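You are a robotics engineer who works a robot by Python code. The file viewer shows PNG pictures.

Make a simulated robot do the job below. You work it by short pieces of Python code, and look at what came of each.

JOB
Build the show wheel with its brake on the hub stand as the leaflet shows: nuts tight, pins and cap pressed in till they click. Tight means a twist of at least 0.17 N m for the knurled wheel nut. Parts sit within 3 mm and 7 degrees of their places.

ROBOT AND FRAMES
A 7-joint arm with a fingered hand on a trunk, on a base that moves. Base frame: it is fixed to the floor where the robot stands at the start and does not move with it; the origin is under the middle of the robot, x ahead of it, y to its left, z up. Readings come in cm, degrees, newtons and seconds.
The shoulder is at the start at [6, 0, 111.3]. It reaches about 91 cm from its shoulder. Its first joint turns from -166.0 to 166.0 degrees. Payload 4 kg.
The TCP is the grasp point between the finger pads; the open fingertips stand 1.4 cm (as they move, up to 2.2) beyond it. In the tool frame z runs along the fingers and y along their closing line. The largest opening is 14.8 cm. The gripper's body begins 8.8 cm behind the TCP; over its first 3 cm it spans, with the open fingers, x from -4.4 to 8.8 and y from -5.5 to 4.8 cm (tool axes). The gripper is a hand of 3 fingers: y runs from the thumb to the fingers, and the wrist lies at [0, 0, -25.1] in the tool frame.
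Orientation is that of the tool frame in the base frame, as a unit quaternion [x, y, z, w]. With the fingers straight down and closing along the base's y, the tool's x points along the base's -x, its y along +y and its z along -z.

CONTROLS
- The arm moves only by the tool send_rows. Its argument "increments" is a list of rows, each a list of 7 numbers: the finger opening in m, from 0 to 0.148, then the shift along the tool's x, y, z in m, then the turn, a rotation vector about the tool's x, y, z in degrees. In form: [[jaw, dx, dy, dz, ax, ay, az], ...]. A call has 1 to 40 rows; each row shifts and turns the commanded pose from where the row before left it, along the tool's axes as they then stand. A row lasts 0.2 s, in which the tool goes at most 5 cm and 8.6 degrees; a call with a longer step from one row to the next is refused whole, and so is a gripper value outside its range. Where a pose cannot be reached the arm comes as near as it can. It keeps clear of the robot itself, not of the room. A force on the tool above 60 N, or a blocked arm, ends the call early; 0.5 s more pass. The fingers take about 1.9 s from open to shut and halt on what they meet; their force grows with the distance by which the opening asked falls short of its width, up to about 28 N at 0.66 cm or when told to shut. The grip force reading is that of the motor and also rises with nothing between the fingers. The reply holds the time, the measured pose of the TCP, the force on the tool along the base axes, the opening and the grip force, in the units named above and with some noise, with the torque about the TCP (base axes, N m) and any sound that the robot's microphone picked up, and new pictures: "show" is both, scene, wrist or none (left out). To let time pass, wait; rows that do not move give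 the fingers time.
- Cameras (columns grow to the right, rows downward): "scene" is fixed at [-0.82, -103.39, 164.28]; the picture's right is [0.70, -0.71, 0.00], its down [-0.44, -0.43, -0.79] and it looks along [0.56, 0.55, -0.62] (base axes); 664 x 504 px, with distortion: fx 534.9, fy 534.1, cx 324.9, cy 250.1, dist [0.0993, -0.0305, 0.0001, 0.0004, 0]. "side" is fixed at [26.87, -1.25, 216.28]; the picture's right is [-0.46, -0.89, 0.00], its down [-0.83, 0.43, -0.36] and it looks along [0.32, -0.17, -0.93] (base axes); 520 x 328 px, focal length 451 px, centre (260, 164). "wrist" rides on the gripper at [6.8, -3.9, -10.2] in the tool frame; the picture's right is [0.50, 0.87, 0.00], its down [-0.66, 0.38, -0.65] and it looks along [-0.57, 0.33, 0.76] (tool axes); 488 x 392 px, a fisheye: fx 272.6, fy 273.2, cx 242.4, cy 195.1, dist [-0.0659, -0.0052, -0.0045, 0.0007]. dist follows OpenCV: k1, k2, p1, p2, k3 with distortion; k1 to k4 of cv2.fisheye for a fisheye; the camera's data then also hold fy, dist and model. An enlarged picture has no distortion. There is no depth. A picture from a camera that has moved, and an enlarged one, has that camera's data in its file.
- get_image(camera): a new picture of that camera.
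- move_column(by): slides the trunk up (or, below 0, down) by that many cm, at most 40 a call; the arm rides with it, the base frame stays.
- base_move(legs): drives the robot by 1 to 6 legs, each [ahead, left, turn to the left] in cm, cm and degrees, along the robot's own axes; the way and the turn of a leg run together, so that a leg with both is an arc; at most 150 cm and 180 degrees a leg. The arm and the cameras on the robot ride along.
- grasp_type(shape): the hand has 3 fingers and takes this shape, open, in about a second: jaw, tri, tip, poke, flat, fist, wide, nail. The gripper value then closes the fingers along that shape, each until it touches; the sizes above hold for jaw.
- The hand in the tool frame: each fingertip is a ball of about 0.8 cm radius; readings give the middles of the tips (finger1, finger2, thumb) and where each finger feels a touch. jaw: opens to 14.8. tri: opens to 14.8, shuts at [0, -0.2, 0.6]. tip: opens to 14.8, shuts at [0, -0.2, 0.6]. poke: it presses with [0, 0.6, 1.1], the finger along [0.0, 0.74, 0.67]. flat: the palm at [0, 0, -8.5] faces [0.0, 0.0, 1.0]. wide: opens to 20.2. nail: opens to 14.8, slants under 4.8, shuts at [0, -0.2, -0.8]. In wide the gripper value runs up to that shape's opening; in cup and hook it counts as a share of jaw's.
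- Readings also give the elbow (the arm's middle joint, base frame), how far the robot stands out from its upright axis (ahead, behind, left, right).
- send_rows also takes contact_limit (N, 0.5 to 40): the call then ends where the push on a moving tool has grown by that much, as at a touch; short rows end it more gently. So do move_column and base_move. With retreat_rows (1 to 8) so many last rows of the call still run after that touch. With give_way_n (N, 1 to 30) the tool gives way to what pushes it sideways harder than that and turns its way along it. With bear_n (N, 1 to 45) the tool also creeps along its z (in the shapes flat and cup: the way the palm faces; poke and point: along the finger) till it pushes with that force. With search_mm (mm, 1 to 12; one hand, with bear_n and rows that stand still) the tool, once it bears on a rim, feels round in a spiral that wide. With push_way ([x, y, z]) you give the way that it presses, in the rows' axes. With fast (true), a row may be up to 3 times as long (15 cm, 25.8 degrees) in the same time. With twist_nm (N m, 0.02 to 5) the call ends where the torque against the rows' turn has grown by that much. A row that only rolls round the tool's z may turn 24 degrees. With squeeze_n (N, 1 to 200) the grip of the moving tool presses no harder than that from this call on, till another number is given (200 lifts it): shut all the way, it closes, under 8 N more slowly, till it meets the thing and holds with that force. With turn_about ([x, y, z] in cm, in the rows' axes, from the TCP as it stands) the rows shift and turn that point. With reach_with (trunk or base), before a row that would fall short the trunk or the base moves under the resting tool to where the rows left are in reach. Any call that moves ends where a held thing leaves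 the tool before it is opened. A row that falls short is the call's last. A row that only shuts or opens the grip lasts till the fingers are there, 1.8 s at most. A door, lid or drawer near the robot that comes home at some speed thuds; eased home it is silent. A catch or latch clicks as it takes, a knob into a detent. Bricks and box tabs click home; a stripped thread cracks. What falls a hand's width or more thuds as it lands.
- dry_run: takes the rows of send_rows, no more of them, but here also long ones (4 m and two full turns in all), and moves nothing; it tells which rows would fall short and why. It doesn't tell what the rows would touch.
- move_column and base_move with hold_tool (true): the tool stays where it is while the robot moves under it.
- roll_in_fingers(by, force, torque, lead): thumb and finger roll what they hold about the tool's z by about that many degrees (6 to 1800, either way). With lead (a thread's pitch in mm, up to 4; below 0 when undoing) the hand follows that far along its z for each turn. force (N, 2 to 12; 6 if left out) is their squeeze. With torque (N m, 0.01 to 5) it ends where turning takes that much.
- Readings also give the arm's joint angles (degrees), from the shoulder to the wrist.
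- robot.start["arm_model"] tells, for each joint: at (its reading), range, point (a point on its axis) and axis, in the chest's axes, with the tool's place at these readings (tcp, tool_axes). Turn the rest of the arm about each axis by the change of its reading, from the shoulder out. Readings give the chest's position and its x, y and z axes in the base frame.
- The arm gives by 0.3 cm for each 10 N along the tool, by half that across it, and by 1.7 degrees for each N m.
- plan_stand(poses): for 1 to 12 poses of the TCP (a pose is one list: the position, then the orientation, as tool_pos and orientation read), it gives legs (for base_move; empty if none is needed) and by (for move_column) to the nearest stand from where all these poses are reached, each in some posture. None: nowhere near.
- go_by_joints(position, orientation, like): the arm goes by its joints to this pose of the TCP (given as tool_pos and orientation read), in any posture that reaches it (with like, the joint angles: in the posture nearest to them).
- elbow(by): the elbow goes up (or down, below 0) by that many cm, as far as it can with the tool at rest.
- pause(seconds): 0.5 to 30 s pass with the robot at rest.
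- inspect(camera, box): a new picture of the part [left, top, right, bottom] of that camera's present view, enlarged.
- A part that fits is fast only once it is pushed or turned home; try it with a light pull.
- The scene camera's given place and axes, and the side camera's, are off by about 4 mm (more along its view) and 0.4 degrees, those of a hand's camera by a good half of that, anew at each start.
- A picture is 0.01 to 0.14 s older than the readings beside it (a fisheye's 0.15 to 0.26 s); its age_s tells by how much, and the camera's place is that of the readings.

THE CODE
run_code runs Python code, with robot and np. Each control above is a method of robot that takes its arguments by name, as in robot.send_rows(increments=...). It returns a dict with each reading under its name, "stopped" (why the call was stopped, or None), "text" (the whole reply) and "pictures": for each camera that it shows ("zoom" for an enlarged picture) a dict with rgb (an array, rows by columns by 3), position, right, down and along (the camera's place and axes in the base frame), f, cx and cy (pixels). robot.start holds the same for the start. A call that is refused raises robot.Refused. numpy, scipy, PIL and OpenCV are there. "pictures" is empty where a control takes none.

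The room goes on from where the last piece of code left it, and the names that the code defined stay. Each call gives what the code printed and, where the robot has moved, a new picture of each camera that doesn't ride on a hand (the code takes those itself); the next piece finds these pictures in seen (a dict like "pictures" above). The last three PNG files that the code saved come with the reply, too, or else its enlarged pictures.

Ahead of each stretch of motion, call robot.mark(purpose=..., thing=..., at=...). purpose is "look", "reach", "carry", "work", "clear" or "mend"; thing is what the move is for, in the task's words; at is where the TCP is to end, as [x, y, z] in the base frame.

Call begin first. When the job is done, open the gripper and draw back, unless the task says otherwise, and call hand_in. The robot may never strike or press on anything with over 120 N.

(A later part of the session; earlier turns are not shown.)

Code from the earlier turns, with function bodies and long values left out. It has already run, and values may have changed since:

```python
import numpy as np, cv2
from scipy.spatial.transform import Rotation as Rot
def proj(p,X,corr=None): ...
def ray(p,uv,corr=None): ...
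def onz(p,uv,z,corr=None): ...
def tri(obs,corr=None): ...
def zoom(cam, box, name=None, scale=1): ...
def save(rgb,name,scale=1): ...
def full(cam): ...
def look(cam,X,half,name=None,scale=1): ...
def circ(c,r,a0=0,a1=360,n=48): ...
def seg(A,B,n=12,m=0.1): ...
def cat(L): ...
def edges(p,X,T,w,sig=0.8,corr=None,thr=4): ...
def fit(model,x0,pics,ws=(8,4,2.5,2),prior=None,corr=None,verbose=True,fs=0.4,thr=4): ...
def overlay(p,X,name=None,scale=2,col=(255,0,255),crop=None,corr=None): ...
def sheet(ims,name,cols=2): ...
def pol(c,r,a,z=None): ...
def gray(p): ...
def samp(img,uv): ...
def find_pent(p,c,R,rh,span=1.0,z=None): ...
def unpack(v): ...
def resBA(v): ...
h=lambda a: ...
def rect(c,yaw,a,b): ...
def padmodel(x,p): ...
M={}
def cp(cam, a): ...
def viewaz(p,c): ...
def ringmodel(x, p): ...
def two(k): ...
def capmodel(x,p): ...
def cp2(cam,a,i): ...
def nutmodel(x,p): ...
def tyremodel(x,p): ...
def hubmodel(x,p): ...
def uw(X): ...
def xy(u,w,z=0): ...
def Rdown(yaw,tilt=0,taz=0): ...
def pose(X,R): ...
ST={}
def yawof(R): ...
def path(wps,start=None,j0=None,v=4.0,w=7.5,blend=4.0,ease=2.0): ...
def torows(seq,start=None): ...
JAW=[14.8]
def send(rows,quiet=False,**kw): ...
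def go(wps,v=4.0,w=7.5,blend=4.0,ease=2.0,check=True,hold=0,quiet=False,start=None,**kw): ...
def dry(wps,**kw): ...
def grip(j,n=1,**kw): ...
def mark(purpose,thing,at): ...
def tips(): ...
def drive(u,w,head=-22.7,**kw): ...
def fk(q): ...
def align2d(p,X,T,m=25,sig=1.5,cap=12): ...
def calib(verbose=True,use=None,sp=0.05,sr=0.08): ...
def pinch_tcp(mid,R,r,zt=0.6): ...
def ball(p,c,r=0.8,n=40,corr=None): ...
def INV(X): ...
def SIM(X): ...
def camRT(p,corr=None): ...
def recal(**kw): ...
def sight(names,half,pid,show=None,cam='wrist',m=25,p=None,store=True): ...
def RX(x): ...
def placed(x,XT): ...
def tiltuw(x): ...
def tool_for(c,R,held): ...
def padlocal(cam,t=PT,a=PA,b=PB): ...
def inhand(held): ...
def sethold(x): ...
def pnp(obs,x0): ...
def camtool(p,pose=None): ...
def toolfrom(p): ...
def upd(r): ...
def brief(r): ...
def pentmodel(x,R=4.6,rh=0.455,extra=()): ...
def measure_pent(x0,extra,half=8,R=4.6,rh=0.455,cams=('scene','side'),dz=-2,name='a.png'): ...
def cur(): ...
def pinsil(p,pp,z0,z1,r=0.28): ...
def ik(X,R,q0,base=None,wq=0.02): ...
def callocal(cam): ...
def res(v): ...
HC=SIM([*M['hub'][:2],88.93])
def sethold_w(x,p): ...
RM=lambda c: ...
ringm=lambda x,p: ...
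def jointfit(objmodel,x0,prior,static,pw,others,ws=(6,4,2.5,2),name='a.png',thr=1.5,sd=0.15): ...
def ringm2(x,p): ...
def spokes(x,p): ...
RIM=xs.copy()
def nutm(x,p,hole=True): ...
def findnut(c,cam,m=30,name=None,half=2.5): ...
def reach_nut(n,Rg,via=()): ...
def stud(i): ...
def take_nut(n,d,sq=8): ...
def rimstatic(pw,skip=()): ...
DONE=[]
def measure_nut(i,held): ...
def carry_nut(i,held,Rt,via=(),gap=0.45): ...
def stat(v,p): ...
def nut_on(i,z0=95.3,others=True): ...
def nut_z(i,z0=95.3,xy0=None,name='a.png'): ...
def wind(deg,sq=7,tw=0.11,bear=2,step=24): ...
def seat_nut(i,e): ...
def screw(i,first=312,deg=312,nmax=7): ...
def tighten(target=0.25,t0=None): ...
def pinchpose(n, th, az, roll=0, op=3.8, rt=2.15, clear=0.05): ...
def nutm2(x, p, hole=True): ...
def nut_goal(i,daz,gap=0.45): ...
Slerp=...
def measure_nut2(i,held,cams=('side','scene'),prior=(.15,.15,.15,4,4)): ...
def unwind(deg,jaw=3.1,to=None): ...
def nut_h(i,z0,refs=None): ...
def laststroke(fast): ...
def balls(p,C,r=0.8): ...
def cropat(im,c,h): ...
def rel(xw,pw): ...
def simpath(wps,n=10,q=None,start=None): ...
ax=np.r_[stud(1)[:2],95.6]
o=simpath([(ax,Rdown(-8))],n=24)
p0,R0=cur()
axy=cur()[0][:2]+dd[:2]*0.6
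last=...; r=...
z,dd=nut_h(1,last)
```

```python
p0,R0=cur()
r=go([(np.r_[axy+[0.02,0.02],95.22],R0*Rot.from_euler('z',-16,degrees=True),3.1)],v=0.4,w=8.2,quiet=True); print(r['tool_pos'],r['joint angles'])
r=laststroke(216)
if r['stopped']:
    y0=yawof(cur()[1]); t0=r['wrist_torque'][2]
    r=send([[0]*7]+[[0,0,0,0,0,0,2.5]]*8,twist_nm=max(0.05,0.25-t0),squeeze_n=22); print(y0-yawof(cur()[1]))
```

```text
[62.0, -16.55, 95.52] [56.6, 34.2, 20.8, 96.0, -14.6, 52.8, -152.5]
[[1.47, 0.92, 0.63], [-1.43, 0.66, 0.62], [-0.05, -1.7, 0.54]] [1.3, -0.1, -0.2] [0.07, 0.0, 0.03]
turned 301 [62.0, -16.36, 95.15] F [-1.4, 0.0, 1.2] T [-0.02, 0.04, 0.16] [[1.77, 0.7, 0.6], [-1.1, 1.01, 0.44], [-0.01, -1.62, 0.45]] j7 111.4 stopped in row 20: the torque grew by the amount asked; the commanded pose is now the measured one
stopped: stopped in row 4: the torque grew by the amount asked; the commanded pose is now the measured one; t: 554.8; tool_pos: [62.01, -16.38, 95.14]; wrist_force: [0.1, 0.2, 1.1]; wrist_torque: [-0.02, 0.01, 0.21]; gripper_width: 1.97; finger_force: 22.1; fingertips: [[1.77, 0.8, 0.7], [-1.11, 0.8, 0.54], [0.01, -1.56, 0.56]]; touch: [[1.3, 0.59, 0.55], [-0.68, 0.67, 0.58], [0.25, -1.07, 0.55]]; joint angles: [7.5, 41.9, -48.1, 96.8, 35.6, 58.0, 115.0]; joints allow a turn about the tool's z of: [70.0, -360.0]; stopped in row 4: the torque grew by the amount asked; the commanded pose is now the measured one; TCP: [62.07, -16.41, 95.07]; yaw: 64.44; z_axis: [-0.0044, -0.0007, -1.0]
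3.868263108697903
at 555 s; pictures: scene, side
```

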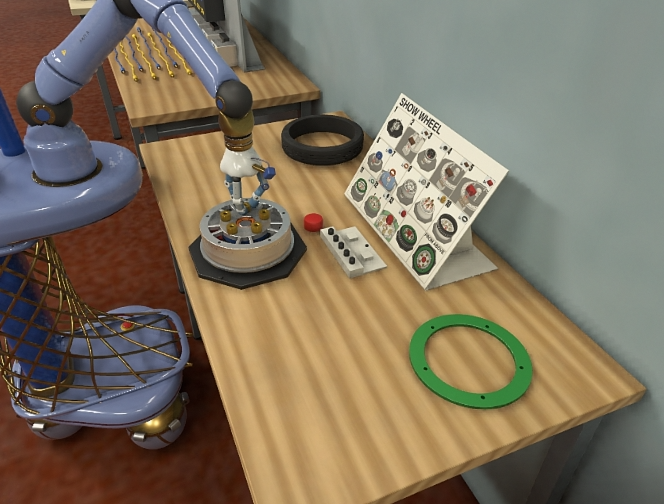

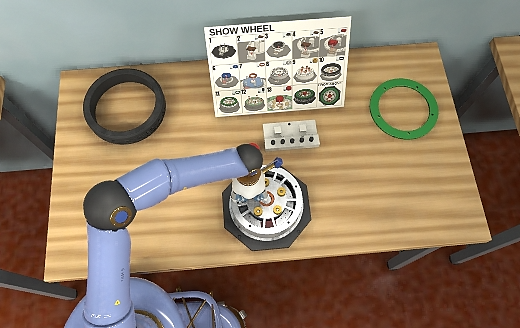

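```python
r=send([[0,0,0,0,0,0,2.0]]*4,twist_nm=0.06,squeeze_n=22)
ty=SIM(M['tyre'][:3]); print(ty,M['tyre'])
ps=look('side',ty,8,'a.png',1.8); pc=look('scene',ty+[0,0,-2],8,'b.png',1.4)
```

```text
stopped: stopped in row 4: the torque grew by the amount asked; the commanded pose is now the measured one; t: 556.1; tool_pos: [62.12, -16.56, 95.12]; wrist_force: [-0.6, -0.4, 0.9]; wrist_torque: [-0.02, 0.07, 0.25]; gripper_width: 1.98; finger_force: 22.0; fingertips: [[1.77, 0.8, 0.7], [-1.04, 0.77, 0.47], [-0.02, -1.52, 0.44]]; touch: [[1.26, 0.76, 0.6], [-0.68, 0.65, 0.56], [0.2, -1.11, 0.48]]; joint angles: [6.7, 42.4, -49.2, 96.7, 36.4, 58.3, 119.4]; joints allow a turn about the tool's z of: [70.0, -360.0]; stopped in row 4: the torque grew by the amount asked; the commanded pose is now the measured one; TCP: [62.13, -16.51, 95.17]; yaw: 59.51; z_axis: [-0.0075, -0.0029, -1.0]
(x, p)
[109.207   4.583  90.472] [108.995   4.727  90.357  10.405  10.292  12.64 ]
at 556 s; pictures: scene, side, a.png, b.png
```

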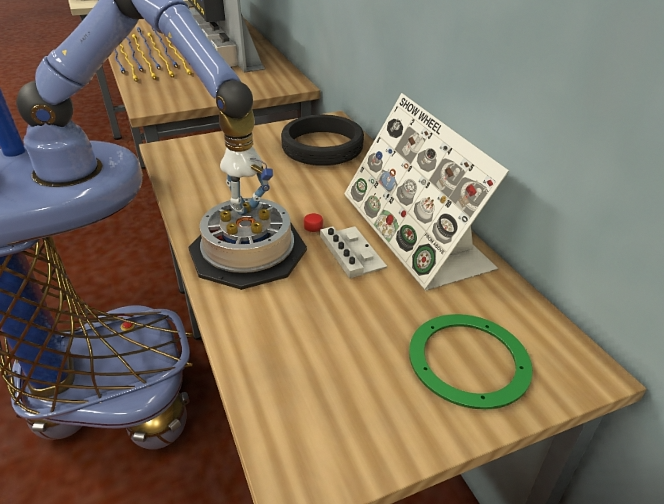

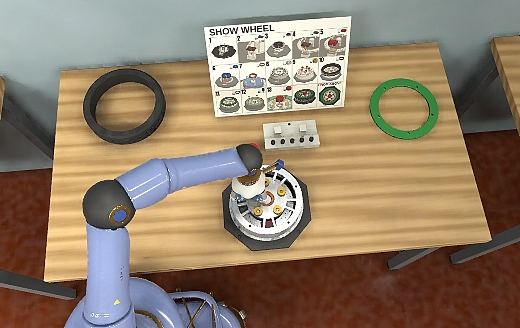

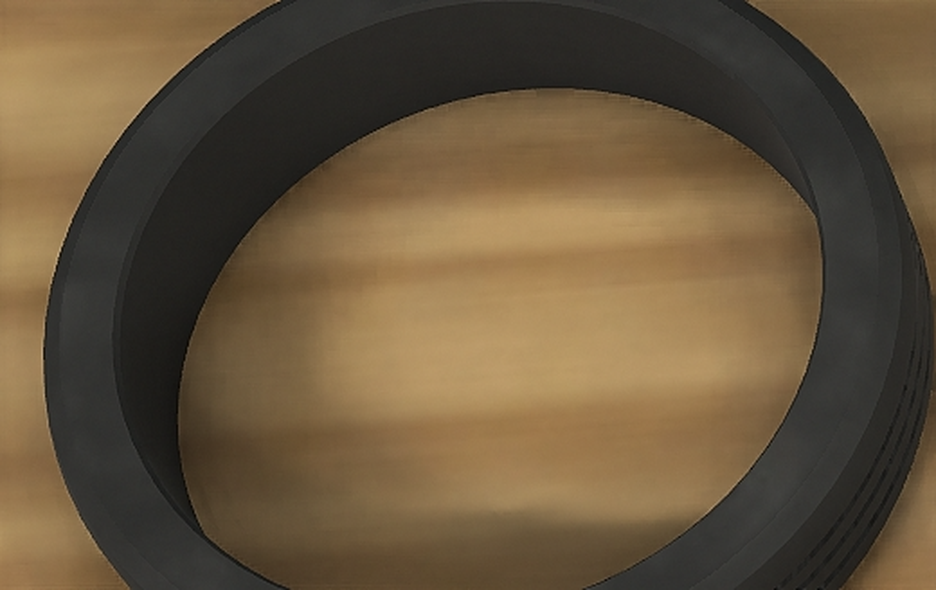

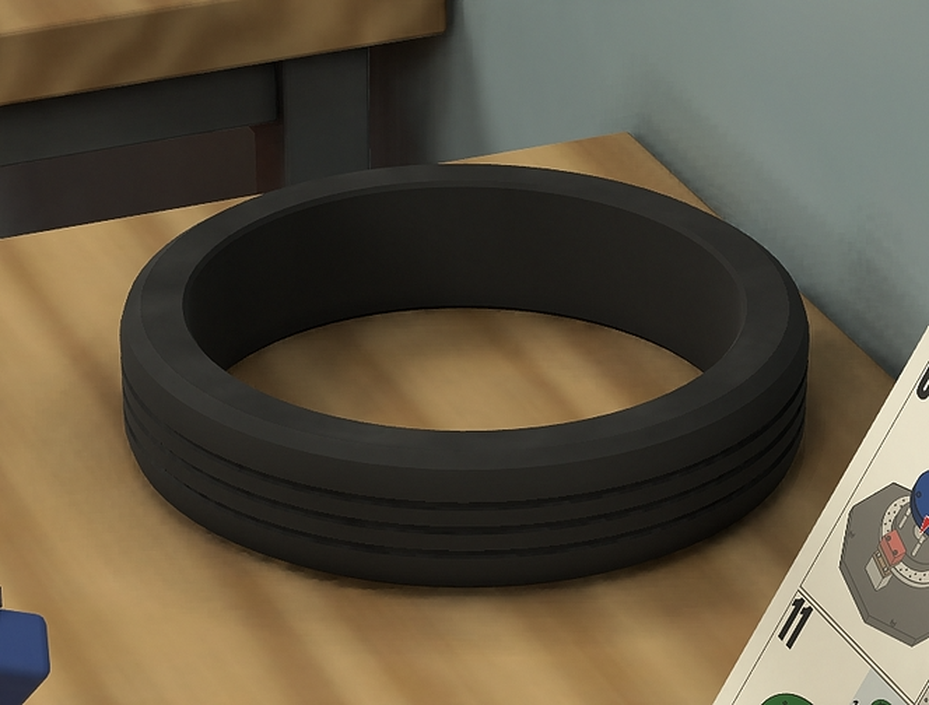

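```python
DONE.append(1)
def tyrem(x,p):
    # x: centre of top face, tilts
    a=viewaz(p,x); H=5.35
    L=[circ([0,0,-0.1],10.36,a-55,a+55,n=30),circ([0,0,-H+0.2],10.29,a+135,a+225,n=30),circ([0,0,-0.4],12.64,a+115,a+245,n=40),circ([0,0,-H+0.45],12.62,a-60,a+60,n=30)]
    return placed([x[0],x[1],x[2],0,*(x[3:5] if len(x)>3 else (0,0))],cat(L))
ps=look('side',ty+[0,0,-2],10); pc=look('scene',ty+[0,0,-2],9)
xt=fit(lambda v,p:tyrem(v,p),ty,[ps,pc],ws=(5,3,2),thr=2); print(uw(xt))
sheet([overlay(ps,tyrem(xt,ps)[0],scale=1.8),overlay(pc,tyrem(xt,pc)[0],scale=1.4)],'a.png',2)
mark('clear','wheel nut',cur()[0]+[0,0,5])
r=grip(3.3,1,quiet=True); p0,R0=cur()
mark('reach','tyre',xy(94.5,46,89.6))
r=go([(p0+[0,0,4.5],None,3.3),(xy(74,25,102),Rdown(-240),8)],v=3.5,w=8.2,quiet=True)
r=robot.grasp_type(shape='wide'); upd(r); JAW[0]=20.2; brief(r)
pc=look('scene',cur()[0]+[0,0,4],8,'b.png',1.4)
```

```text
[109.139   4.544  90.586] [('side', 90, 130, 0.36), ('scene', 104, 130, 0.97)]
[98.931 46.31 ]
t: 560.9; tool_pos: [77.8, -5.26, 102.14]; wrist_force: [0.6, -0.2, 0.2]; wrist_torque: [0.01, -0.02, -0.01]; gripper_width: 17.3; finger_force: 0.1; fingertips: [[9.57, 5.55, -1.11], [-9.46, 5.34, -1.06], [-0.01, -10.71, -1.04]]; joint angles: [-8.0, 32.8, -38.0, 90.5, 21.9, 64.3, 92.2]; TCP: [77.86, -5.34, 102.15]; yaw: -239.99; z_axis: [0.0038, 0.0018, -1.0]
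at 561 s; pictures: scene, side, a.png, b.png
```

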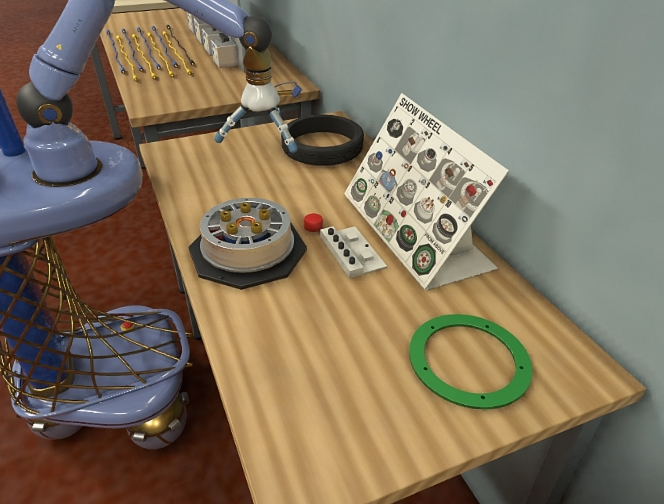

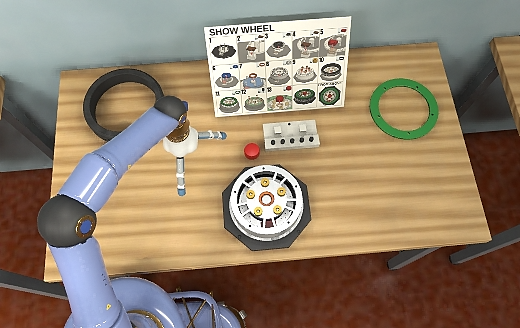

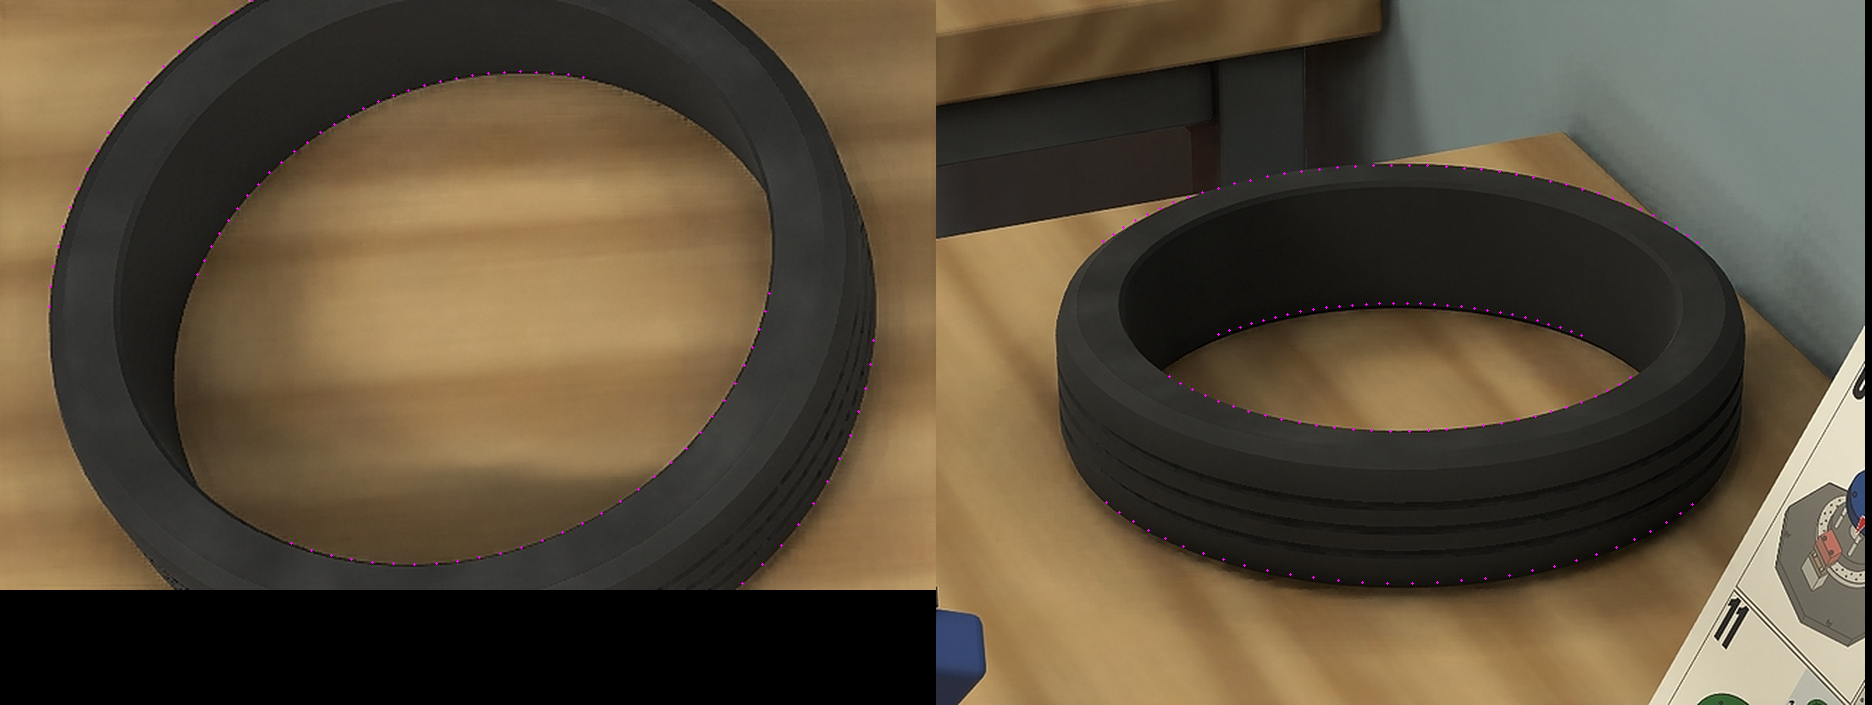

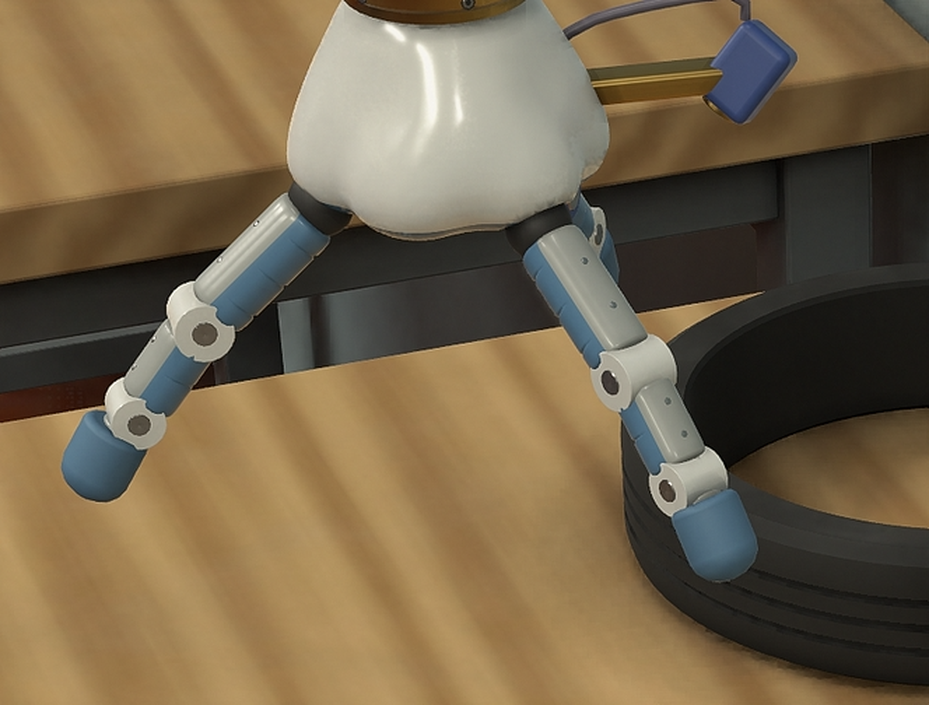

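```python
Rt0=Rdown(-168.4,8,-18.4); Rt1=Rdown(-168.4)
A=xy(94.5,46.3,89.9); B=xy(90.5,46.3,89.7)
r=go([(A+[0,0,6]-2*U3 if 'U3' in globals() else xy(92.5,45.5,96),Rt0,6.5),(A,Rt0,6.5)],v=3.2,w=8.2,blend=3,quiet=True); print(r['tool_pos'],r['fingertips'],r['gripper_width'],r['joint angles'])
r=go([(B,Rt1,14.0)],v=0.7,w=2,hold=1)
pc=look('scene',B+[0,0,2],9,'b.png',1.4)
```

```text
[105.1, 6.26, 89.71] [[3.0, 1.84, 0.47], [-2.96, 1.72, 0.6], [0.03, -4.31, 0.66]] 6.4 [-10.3, 67.0, -16.0, 42.6, 16.2, 64.0, 54.5]
t: 566.4; tool_pos: [101.27, 7.63, 89.67]; wrist_force: [2.5, 0.4, -0.5]; wrist_torque: [0.05, -0.08, 0.01]; gripper_width: 13.96; finger_force: 0.1; fingertips: [[6.68, 3.89, 0.53], [-7.65, 4.19, 0.37], [-0.02, -8.5, 0.33]]; touch: [None, [-8.65, 4.18, 0.89], [-0.55, -9.18, 0.19]]; joint angles: [-10.9, 65.1, -16.0, 46.2, 15.4, 70.1, 54.7]; joints allow a turn about the tool's z of: [130.0, -240.0]; TCP: [101.38, 7.74, 89.65]; yaw: -168.49; z_axis: [0.0044, -0.0003, -1.0]
at 566 s; pictures: scene, side, b.png
```

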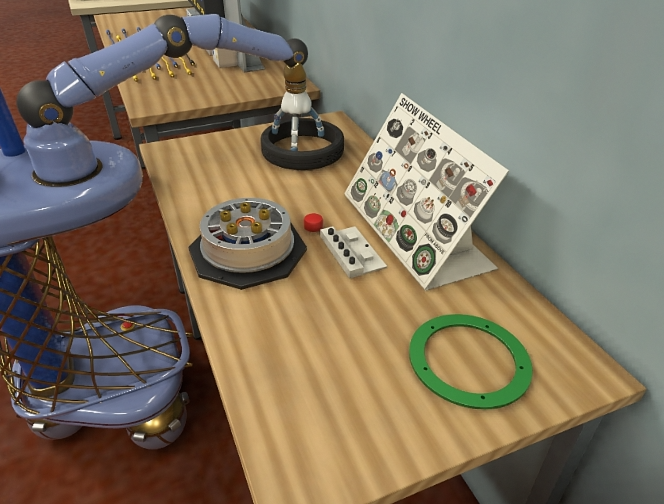

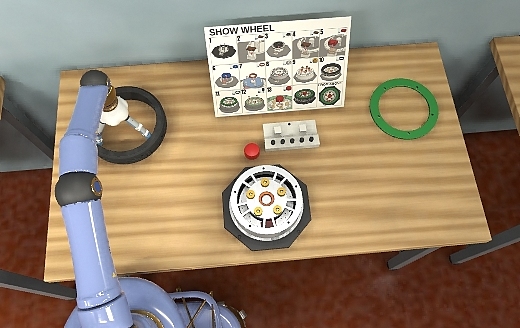

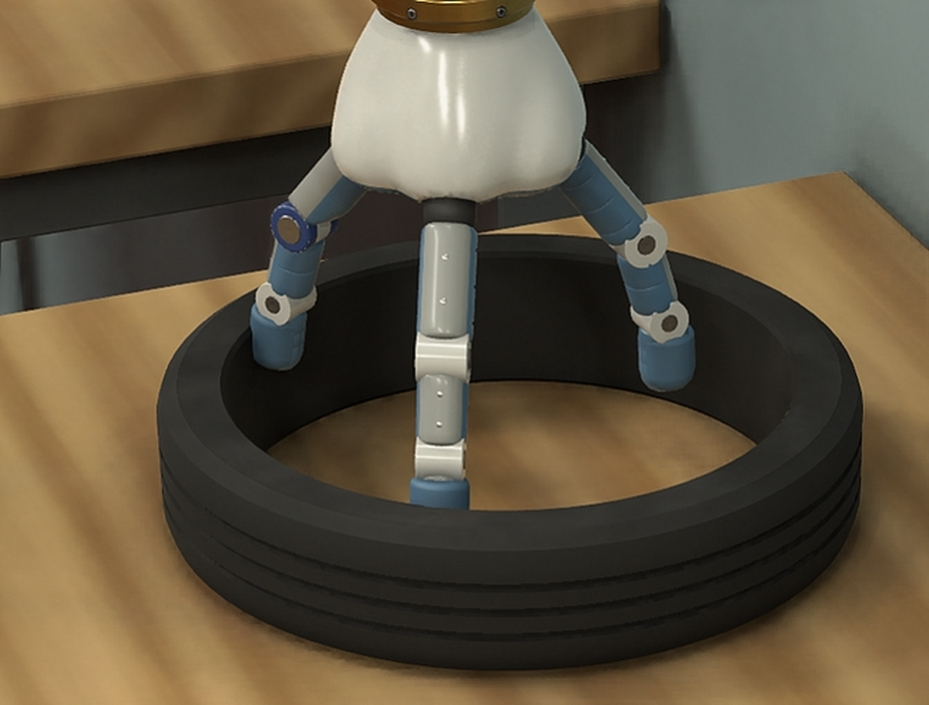

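```python
r=send([[j/100,0,0,0,0,0,0] for j in (15.5,17,18.5,20.2)]+[[0.202,0,0,0,0,0,0]],squeeze_n=200); JAW[0]=20.2
print([np.hypot(*t[:2]).round(2) for t in np.array(r['fingertips'])])
pc=look('scene',B+[0,0,1],9,'b.png',1.4)
```

```text
t: 574.9; tool_pos: [101.25, 7.62, 89.75]; wrist_force: [0.1, -0.8, 0.0]; mean force: [-0.35, -0.52, -0.6]; wrist_torque: [-0.44, -0.35, 0.0]; gripper_width: 17.52; finger_force: 0.1; fingertips: [[8.44, 4.87, -0.08], [-8.32, 4.84, -0.1], [-0.03, -9.22, -0.55]]; touch: [[9.44, 4.9, 0.15], [-8.77, 5.67, 0.32], [0.26, -9.87, -0.67]]; joint angles: [-11.4, 64.4, -16.3, 47.7, 15.0, 68.8, 54.5]; joints allow a turn about the tool's z of: [130.0, -240.0]; TCP: [101.3, 7.65, 89.69]; yaw: -168.28; z_axis: [0.0093, -0.0142, -0.9999]
[np.float64(9.74), np.float64(9.63), np.float64(9.22)]
at 576 s; pictures: scene, side, b.png
```

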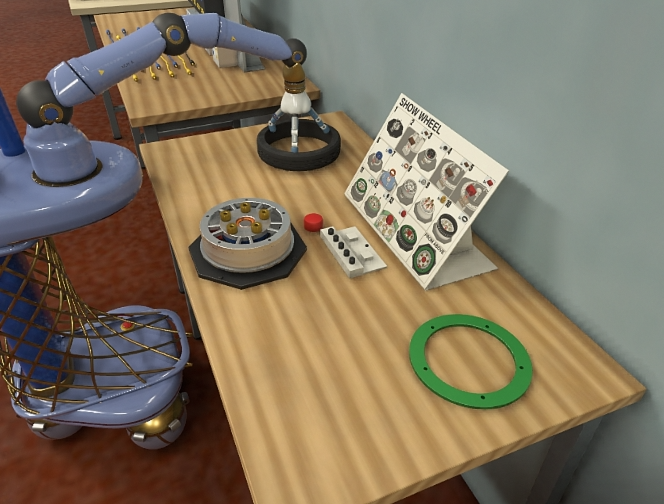

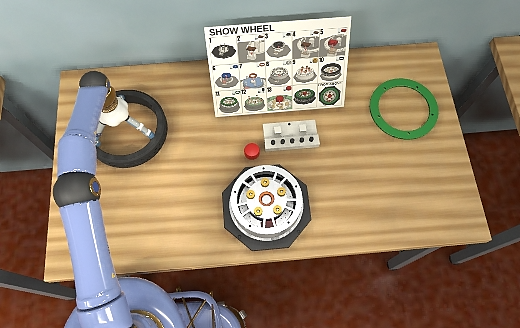

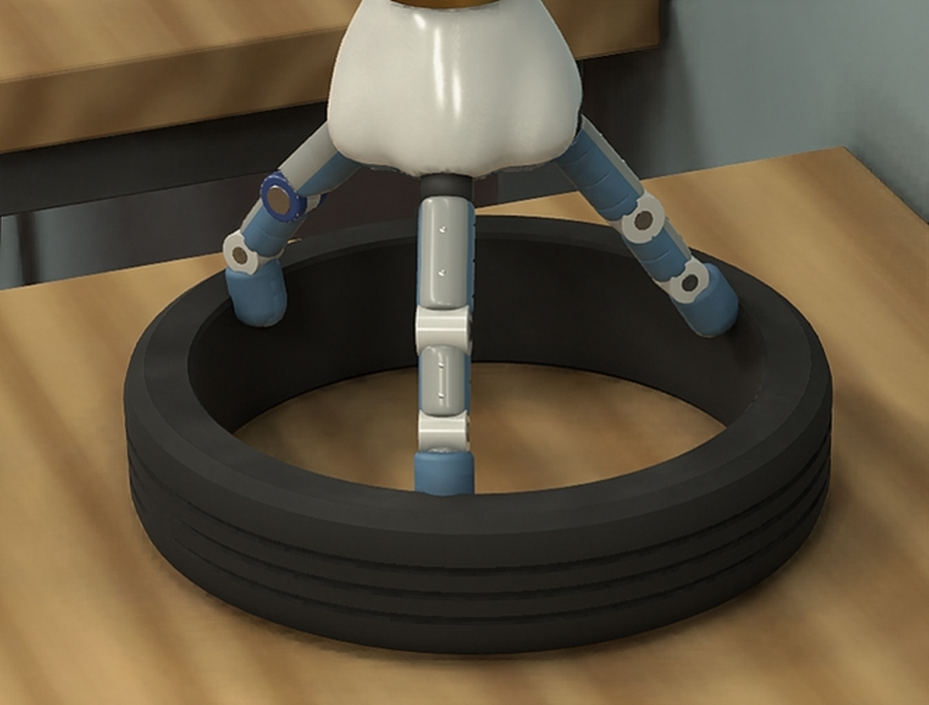

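```python
p0,R0=cur(); mark('carry','tyre',np.r_[HC[:2],96])
r=go([(p0+[-0.3,0,2.0],R0)],v=0.8,hold=3)
def fit_tyre(x0,name='a.png',cams=('side','scene'),ws=(10,6,3,2),prior=[.6,.6,.6,3,3]):
    P=[look(c,np.array(x0[:3])+[0,0,-2],11 if c=='side' else 9.5) for c in cams]
    x=fit(tyrem,x0,P,ws=ws,prior=prior,thr=2)
    sheet([overlay(p,tyrem(x,p)[0],scale=1.8 if p['cam']=='side' else 1.4) for p in P],name,2); return x
xt=fit_tyre([*(cur()[0]+[0,0,0.8]),0,0]); print('tyre - TCP',(xt[:3]-cur()[0]).round(2))
```

```text
t: 578.4; tool_pos: [100.87, 7.71, 91.44]; wrist_force: [-0.5, -0.4, -4.6]; mean force: [-0.31, 0.04, -4.7]; wrist_torque: [0.03, 0.04, -0.02]; gripper_width: 17.52; finger_force: 0.1; fingertips: [[8.34, 4.8, -0.04], [-8.37, 4.7, -0.17], [0.02, -9.27, -0.57]]; touch: [[9.34, 4.98, 0.24], [-8.76, 5.46, 0.29], [0.15, -9.96, -0.71]]; joint angles: [-11.0, 63.1, -16.1, 47.0, 14.9, 71.6, 54.3]; joints allow a turn about the tool's z of: [130.0, -240.0]; TCP: [100.93, 7.68, 91.5]; yaw: -168.18; z_axis: [-0.0028, -0.0021, -1.0]
[101.203   7.354  92.372   0.925   1.543] [('side', 67, 130, 0.21), ('scene', 98, 130, 0.18)]
tyre - TCP [ 0.27 -0.32  0.88]
at 579 s; pictures: scene, side, a.png
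```

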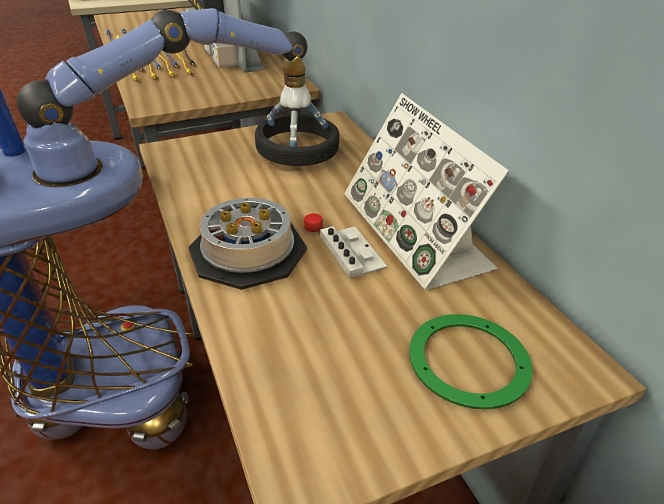

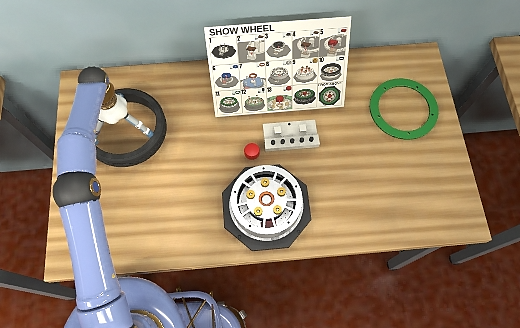

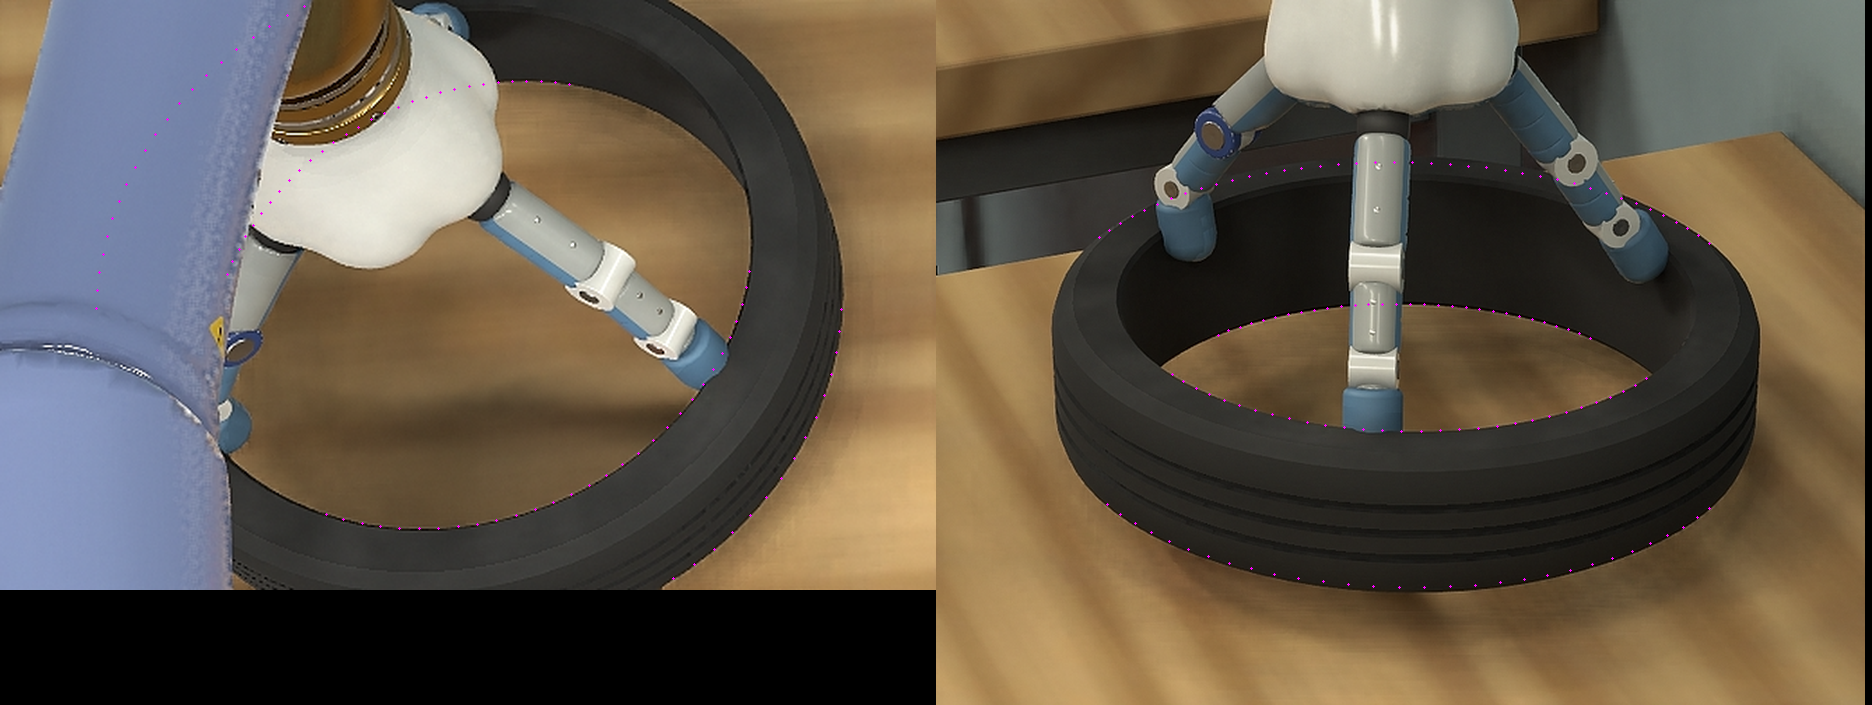

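```python
heldT=sethold([*xt[:3],0,xt[3],xt[4]])
def tyre_goal(zb,daz=0,c=None):
    return tool_for(np.r_[RIM[:2] if c is None else c,zb+5.35],Rot.from_euler('z',daz,degrees=True),heldT)
P,R=tyre_goal(94.1,-20); p0,R0=cur()
r=go([(xy(86,41,97),R0),(xy(80,31,100.8),None),(P+[0,0,2.2],R),(P,R)],v=2.0,blend=3,hold=3)
x0=inhand(heldT); print(x0.round(2))
xt=fit_tyre([*x0[:3],x0[4],x0[5]]); print('bottom - rim',(xt[:3]+RX([*xt[:3],0,*xt[3:]]).apply([0,0,-5.35])-RIM[:3]).round(2))
```

```text
t: 588.8; tool_pos: [58.82, -19.82, 98.49]; wrist_force: [0.7, -0.2, -4.5]; mean force: [-0.03, -0.41, -4.72]; wrist_torque: [0.0, 0.01, 0.0]; gripper_width: 17.52; finger_force: 0.1; fingertips: [[8.41, 4.77, -0.15], [-8.35, 4.8, -0.13], [0.02, -9.27, -0.57]]; touch: [[9.38, 4.88, 0.26], [-8.72, 5.56, 0.33], [0.23, -9.98, -0.68]]; joint angles: [26.6, 33.9, -27.8, 92.1, 18.8, 57.3, 15.4]; joints allow a turn about the tool's z of: [180.0, -240.0]; TCP: [58.94, -19.72, 98.5]; yaw: -188.38; z_axis: [0.0183, -0.0185, -0.9997]
[ 59.07 -20.1   99.39 -20.19   0.4   -0.11]
[ 59.078 -19.975  99.297   0.264  -0.301] [('side', 63, 130, 0.54), ('scene', 109, 130, 0.56)]
bottom - rim [0.12 0.23 0.45]
at 590 s; pictures: scene, side, a.png
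```

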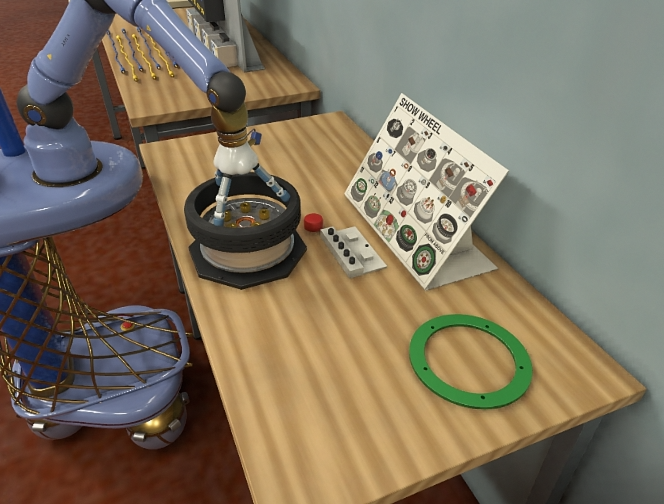

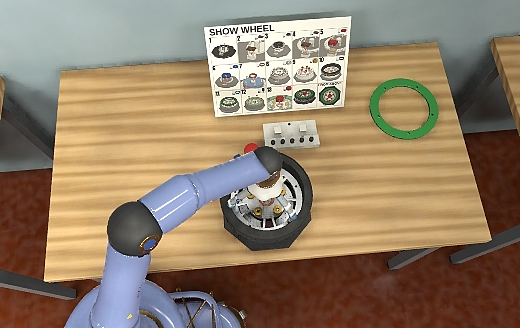

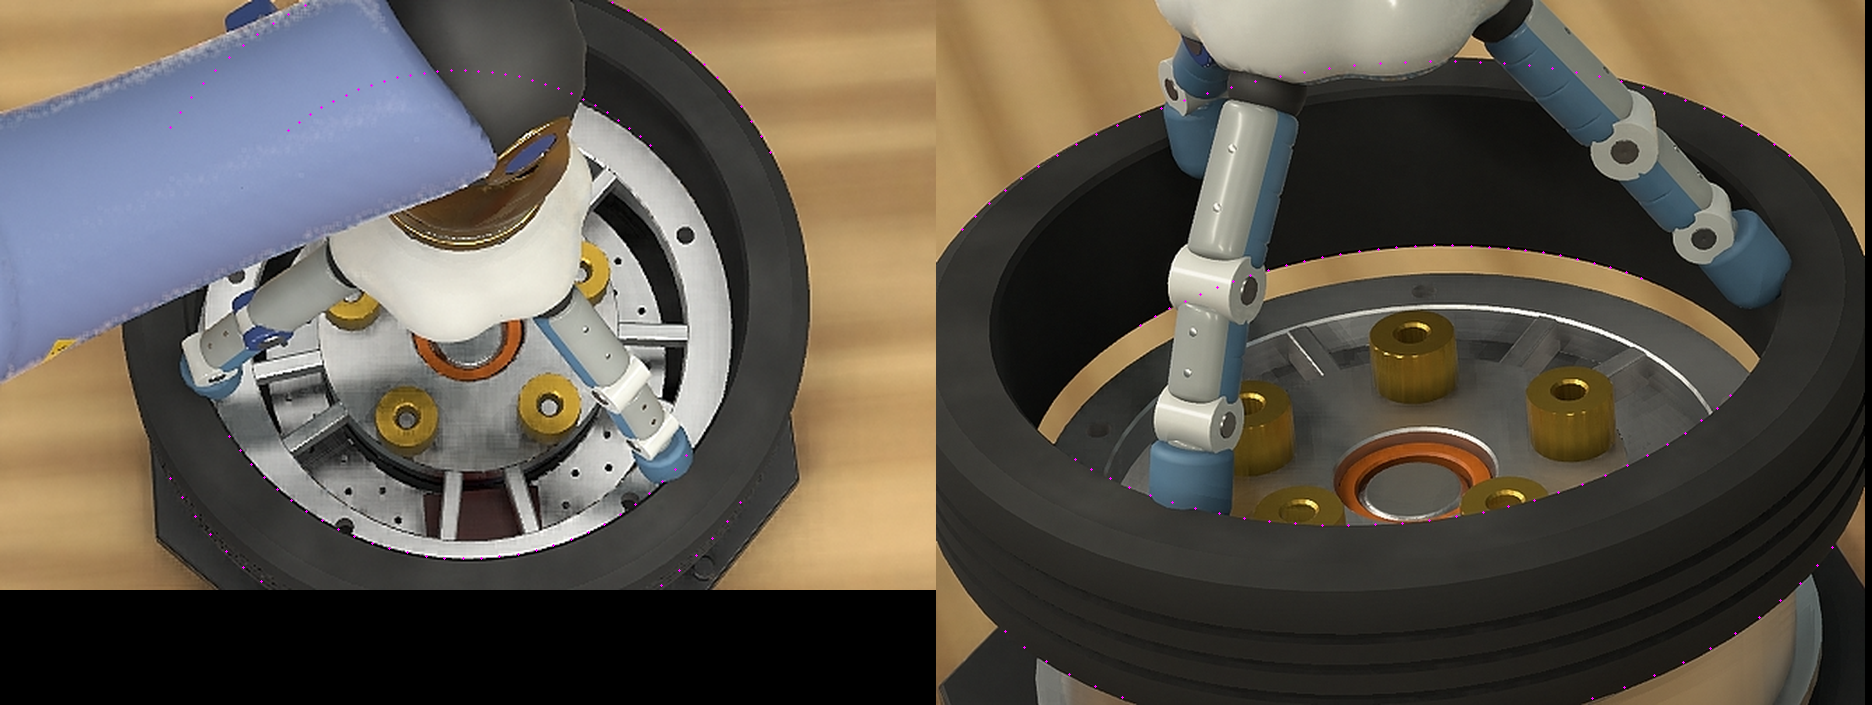

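```python
p0,R0=cur(); s=np.array([-0.12,-0.22,0])
mark('carry','tyre',p0+s+[0,0,-3.9])
r=go([(p0+s+[0,0,-0.15],R0)],v=0.4,hold=2,quiet=True)
x0=inhand(heldT); xt=fit_tyre([*x0[:3],x0[4],x0[5]]); e=xt[:3]+RX([*xt[:3],0,*xt[3:]]).apply([0,0,-5.35])-RIM[:3]; print('bottom - rim',e.round(2))
p0,R0=cur(); s=np.r_[-e[:2]*0.7,0]
r=go([(p0+s+[0,0,-0.1],R0),(p0+s+[0,0,-1.5],R0)],v=0.3,blend=0.1,contact_limit=4,hold=2)
```

```text
[ 58.931 -20.166  99.183   0.364  -0.32 ] [('side', 57, 130, 0.43), ('scene', 108, 130, 0.51)]
bottom - rim [-0.03  0.05  0.34]
stopped: stopped in row 5: the force on the tool changed by as much as was asked; the commanded pose now lies on the row's line, as far along as the tool got; t: 595.9; tool_pos: [59.19, -19.18, 97.54]; wrist_force: [8.8, 16.8, -8.5]; wrist_torque: [0.57, -0.35, -0.19]; gripper_width: 20.2; finger_force: 0.1; fingertips: [[8.23, 5.53, -0.2], [-8.23, 6.03, -0.43], [-0.04, -10.74, -1.32]]; touch: [[9.07, 5.86, 0.01], [-8.56, 6.79, -0.31], None]; joint angles: [27.6, 34.9, -26.9, 92.2, 20.0, 57.3, 14.6]; joints allow a turn about the tool's z of: [180.0, -240.0]; stopped in row 5: the force on the tool changed by as much as was asked; the commanded pose now lies on the row's line, as far along as the tool got; TCP: [59.31, -19.25, 97.47]; yaw: -188.46; z_axis: [0.0309, 0.0021, -0.9995]
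at 596 s; pictures: scene, side, a.png
```

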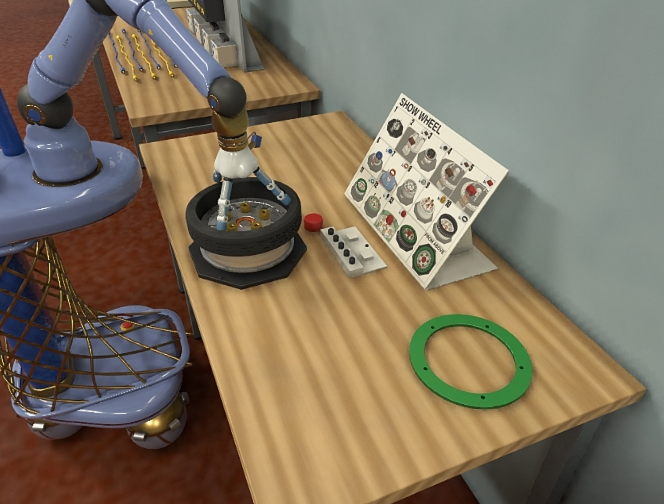

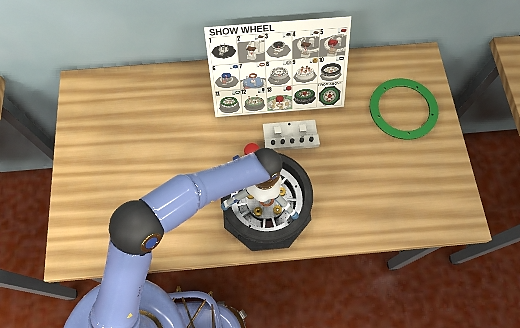

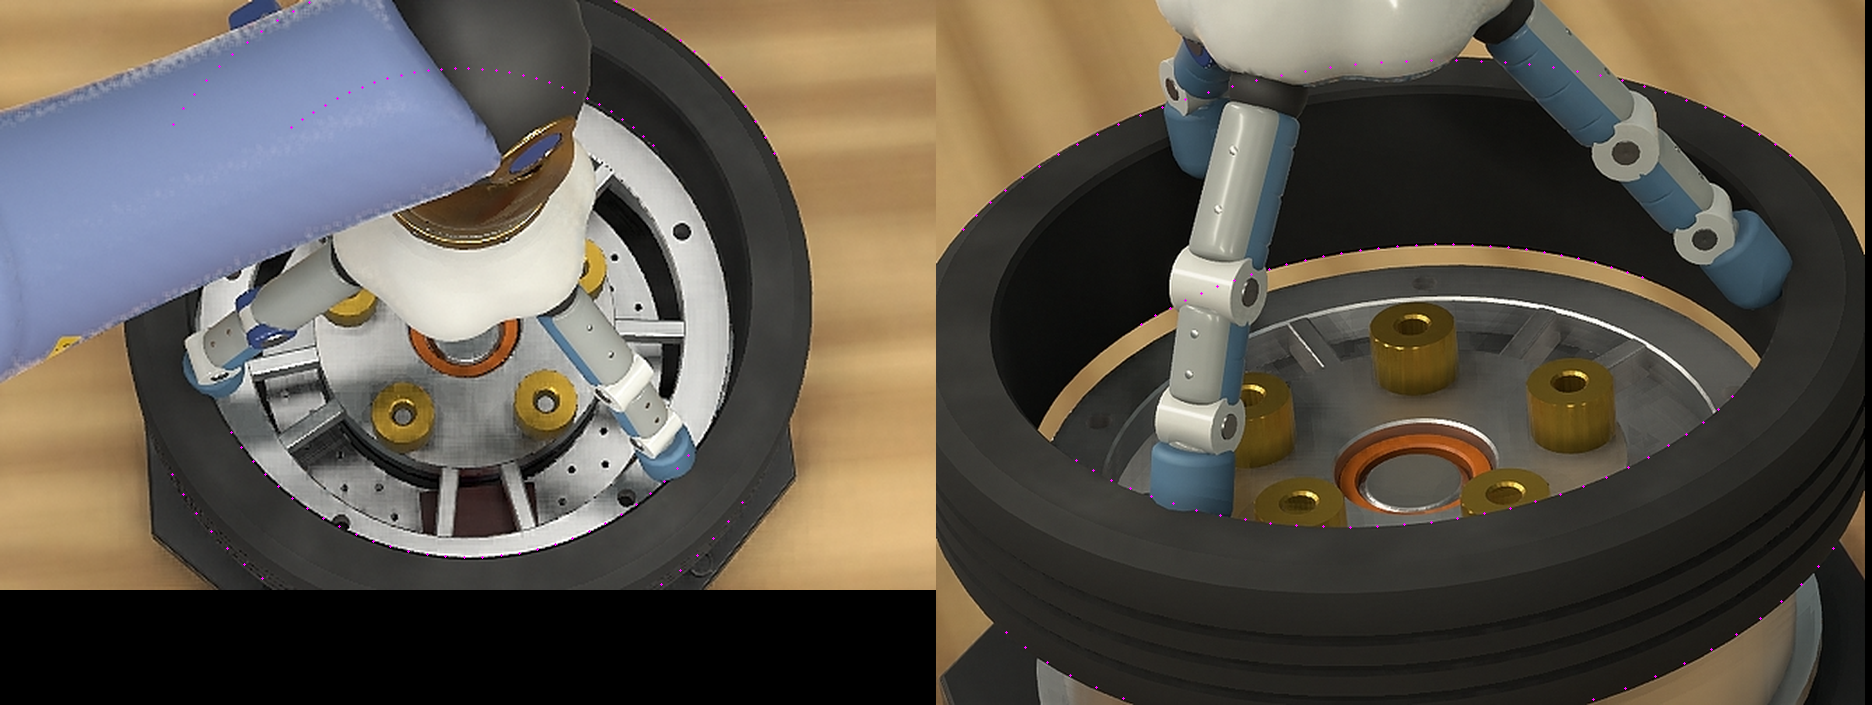

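```python
xt=fit_tyre([RIM[0],RIM[1],97.6,4,0],ws=(16,10,5,2.5),prior=[.6,.6,1.5,6,6])
Rx=RX([*xt[:3],0,*xt[3:]]); print('bottom - rim',(xt[:3]+Rx.apply([0,0,-5.35])-RIM[:3]).round(2)); print(np.round(tips(),2))
pc=look('scene',np.r_[RIM[:2],93],11,'b.png',1.5)
```

```text
[ 59.302 -20.197  97.187   2.856  -3.977] [('side', 63, 130, 0.26), ('scene', 70, 130, 0.95)]
bottom - rim [ 0.69  0.25 -1.64]
[[ 66.62 -25.94  97.88]
 [ 50.27 -24.01  97.61]
 [ 60.81  -8.63  98.86]]
at 596 s; pictures: a.png, b.png
```

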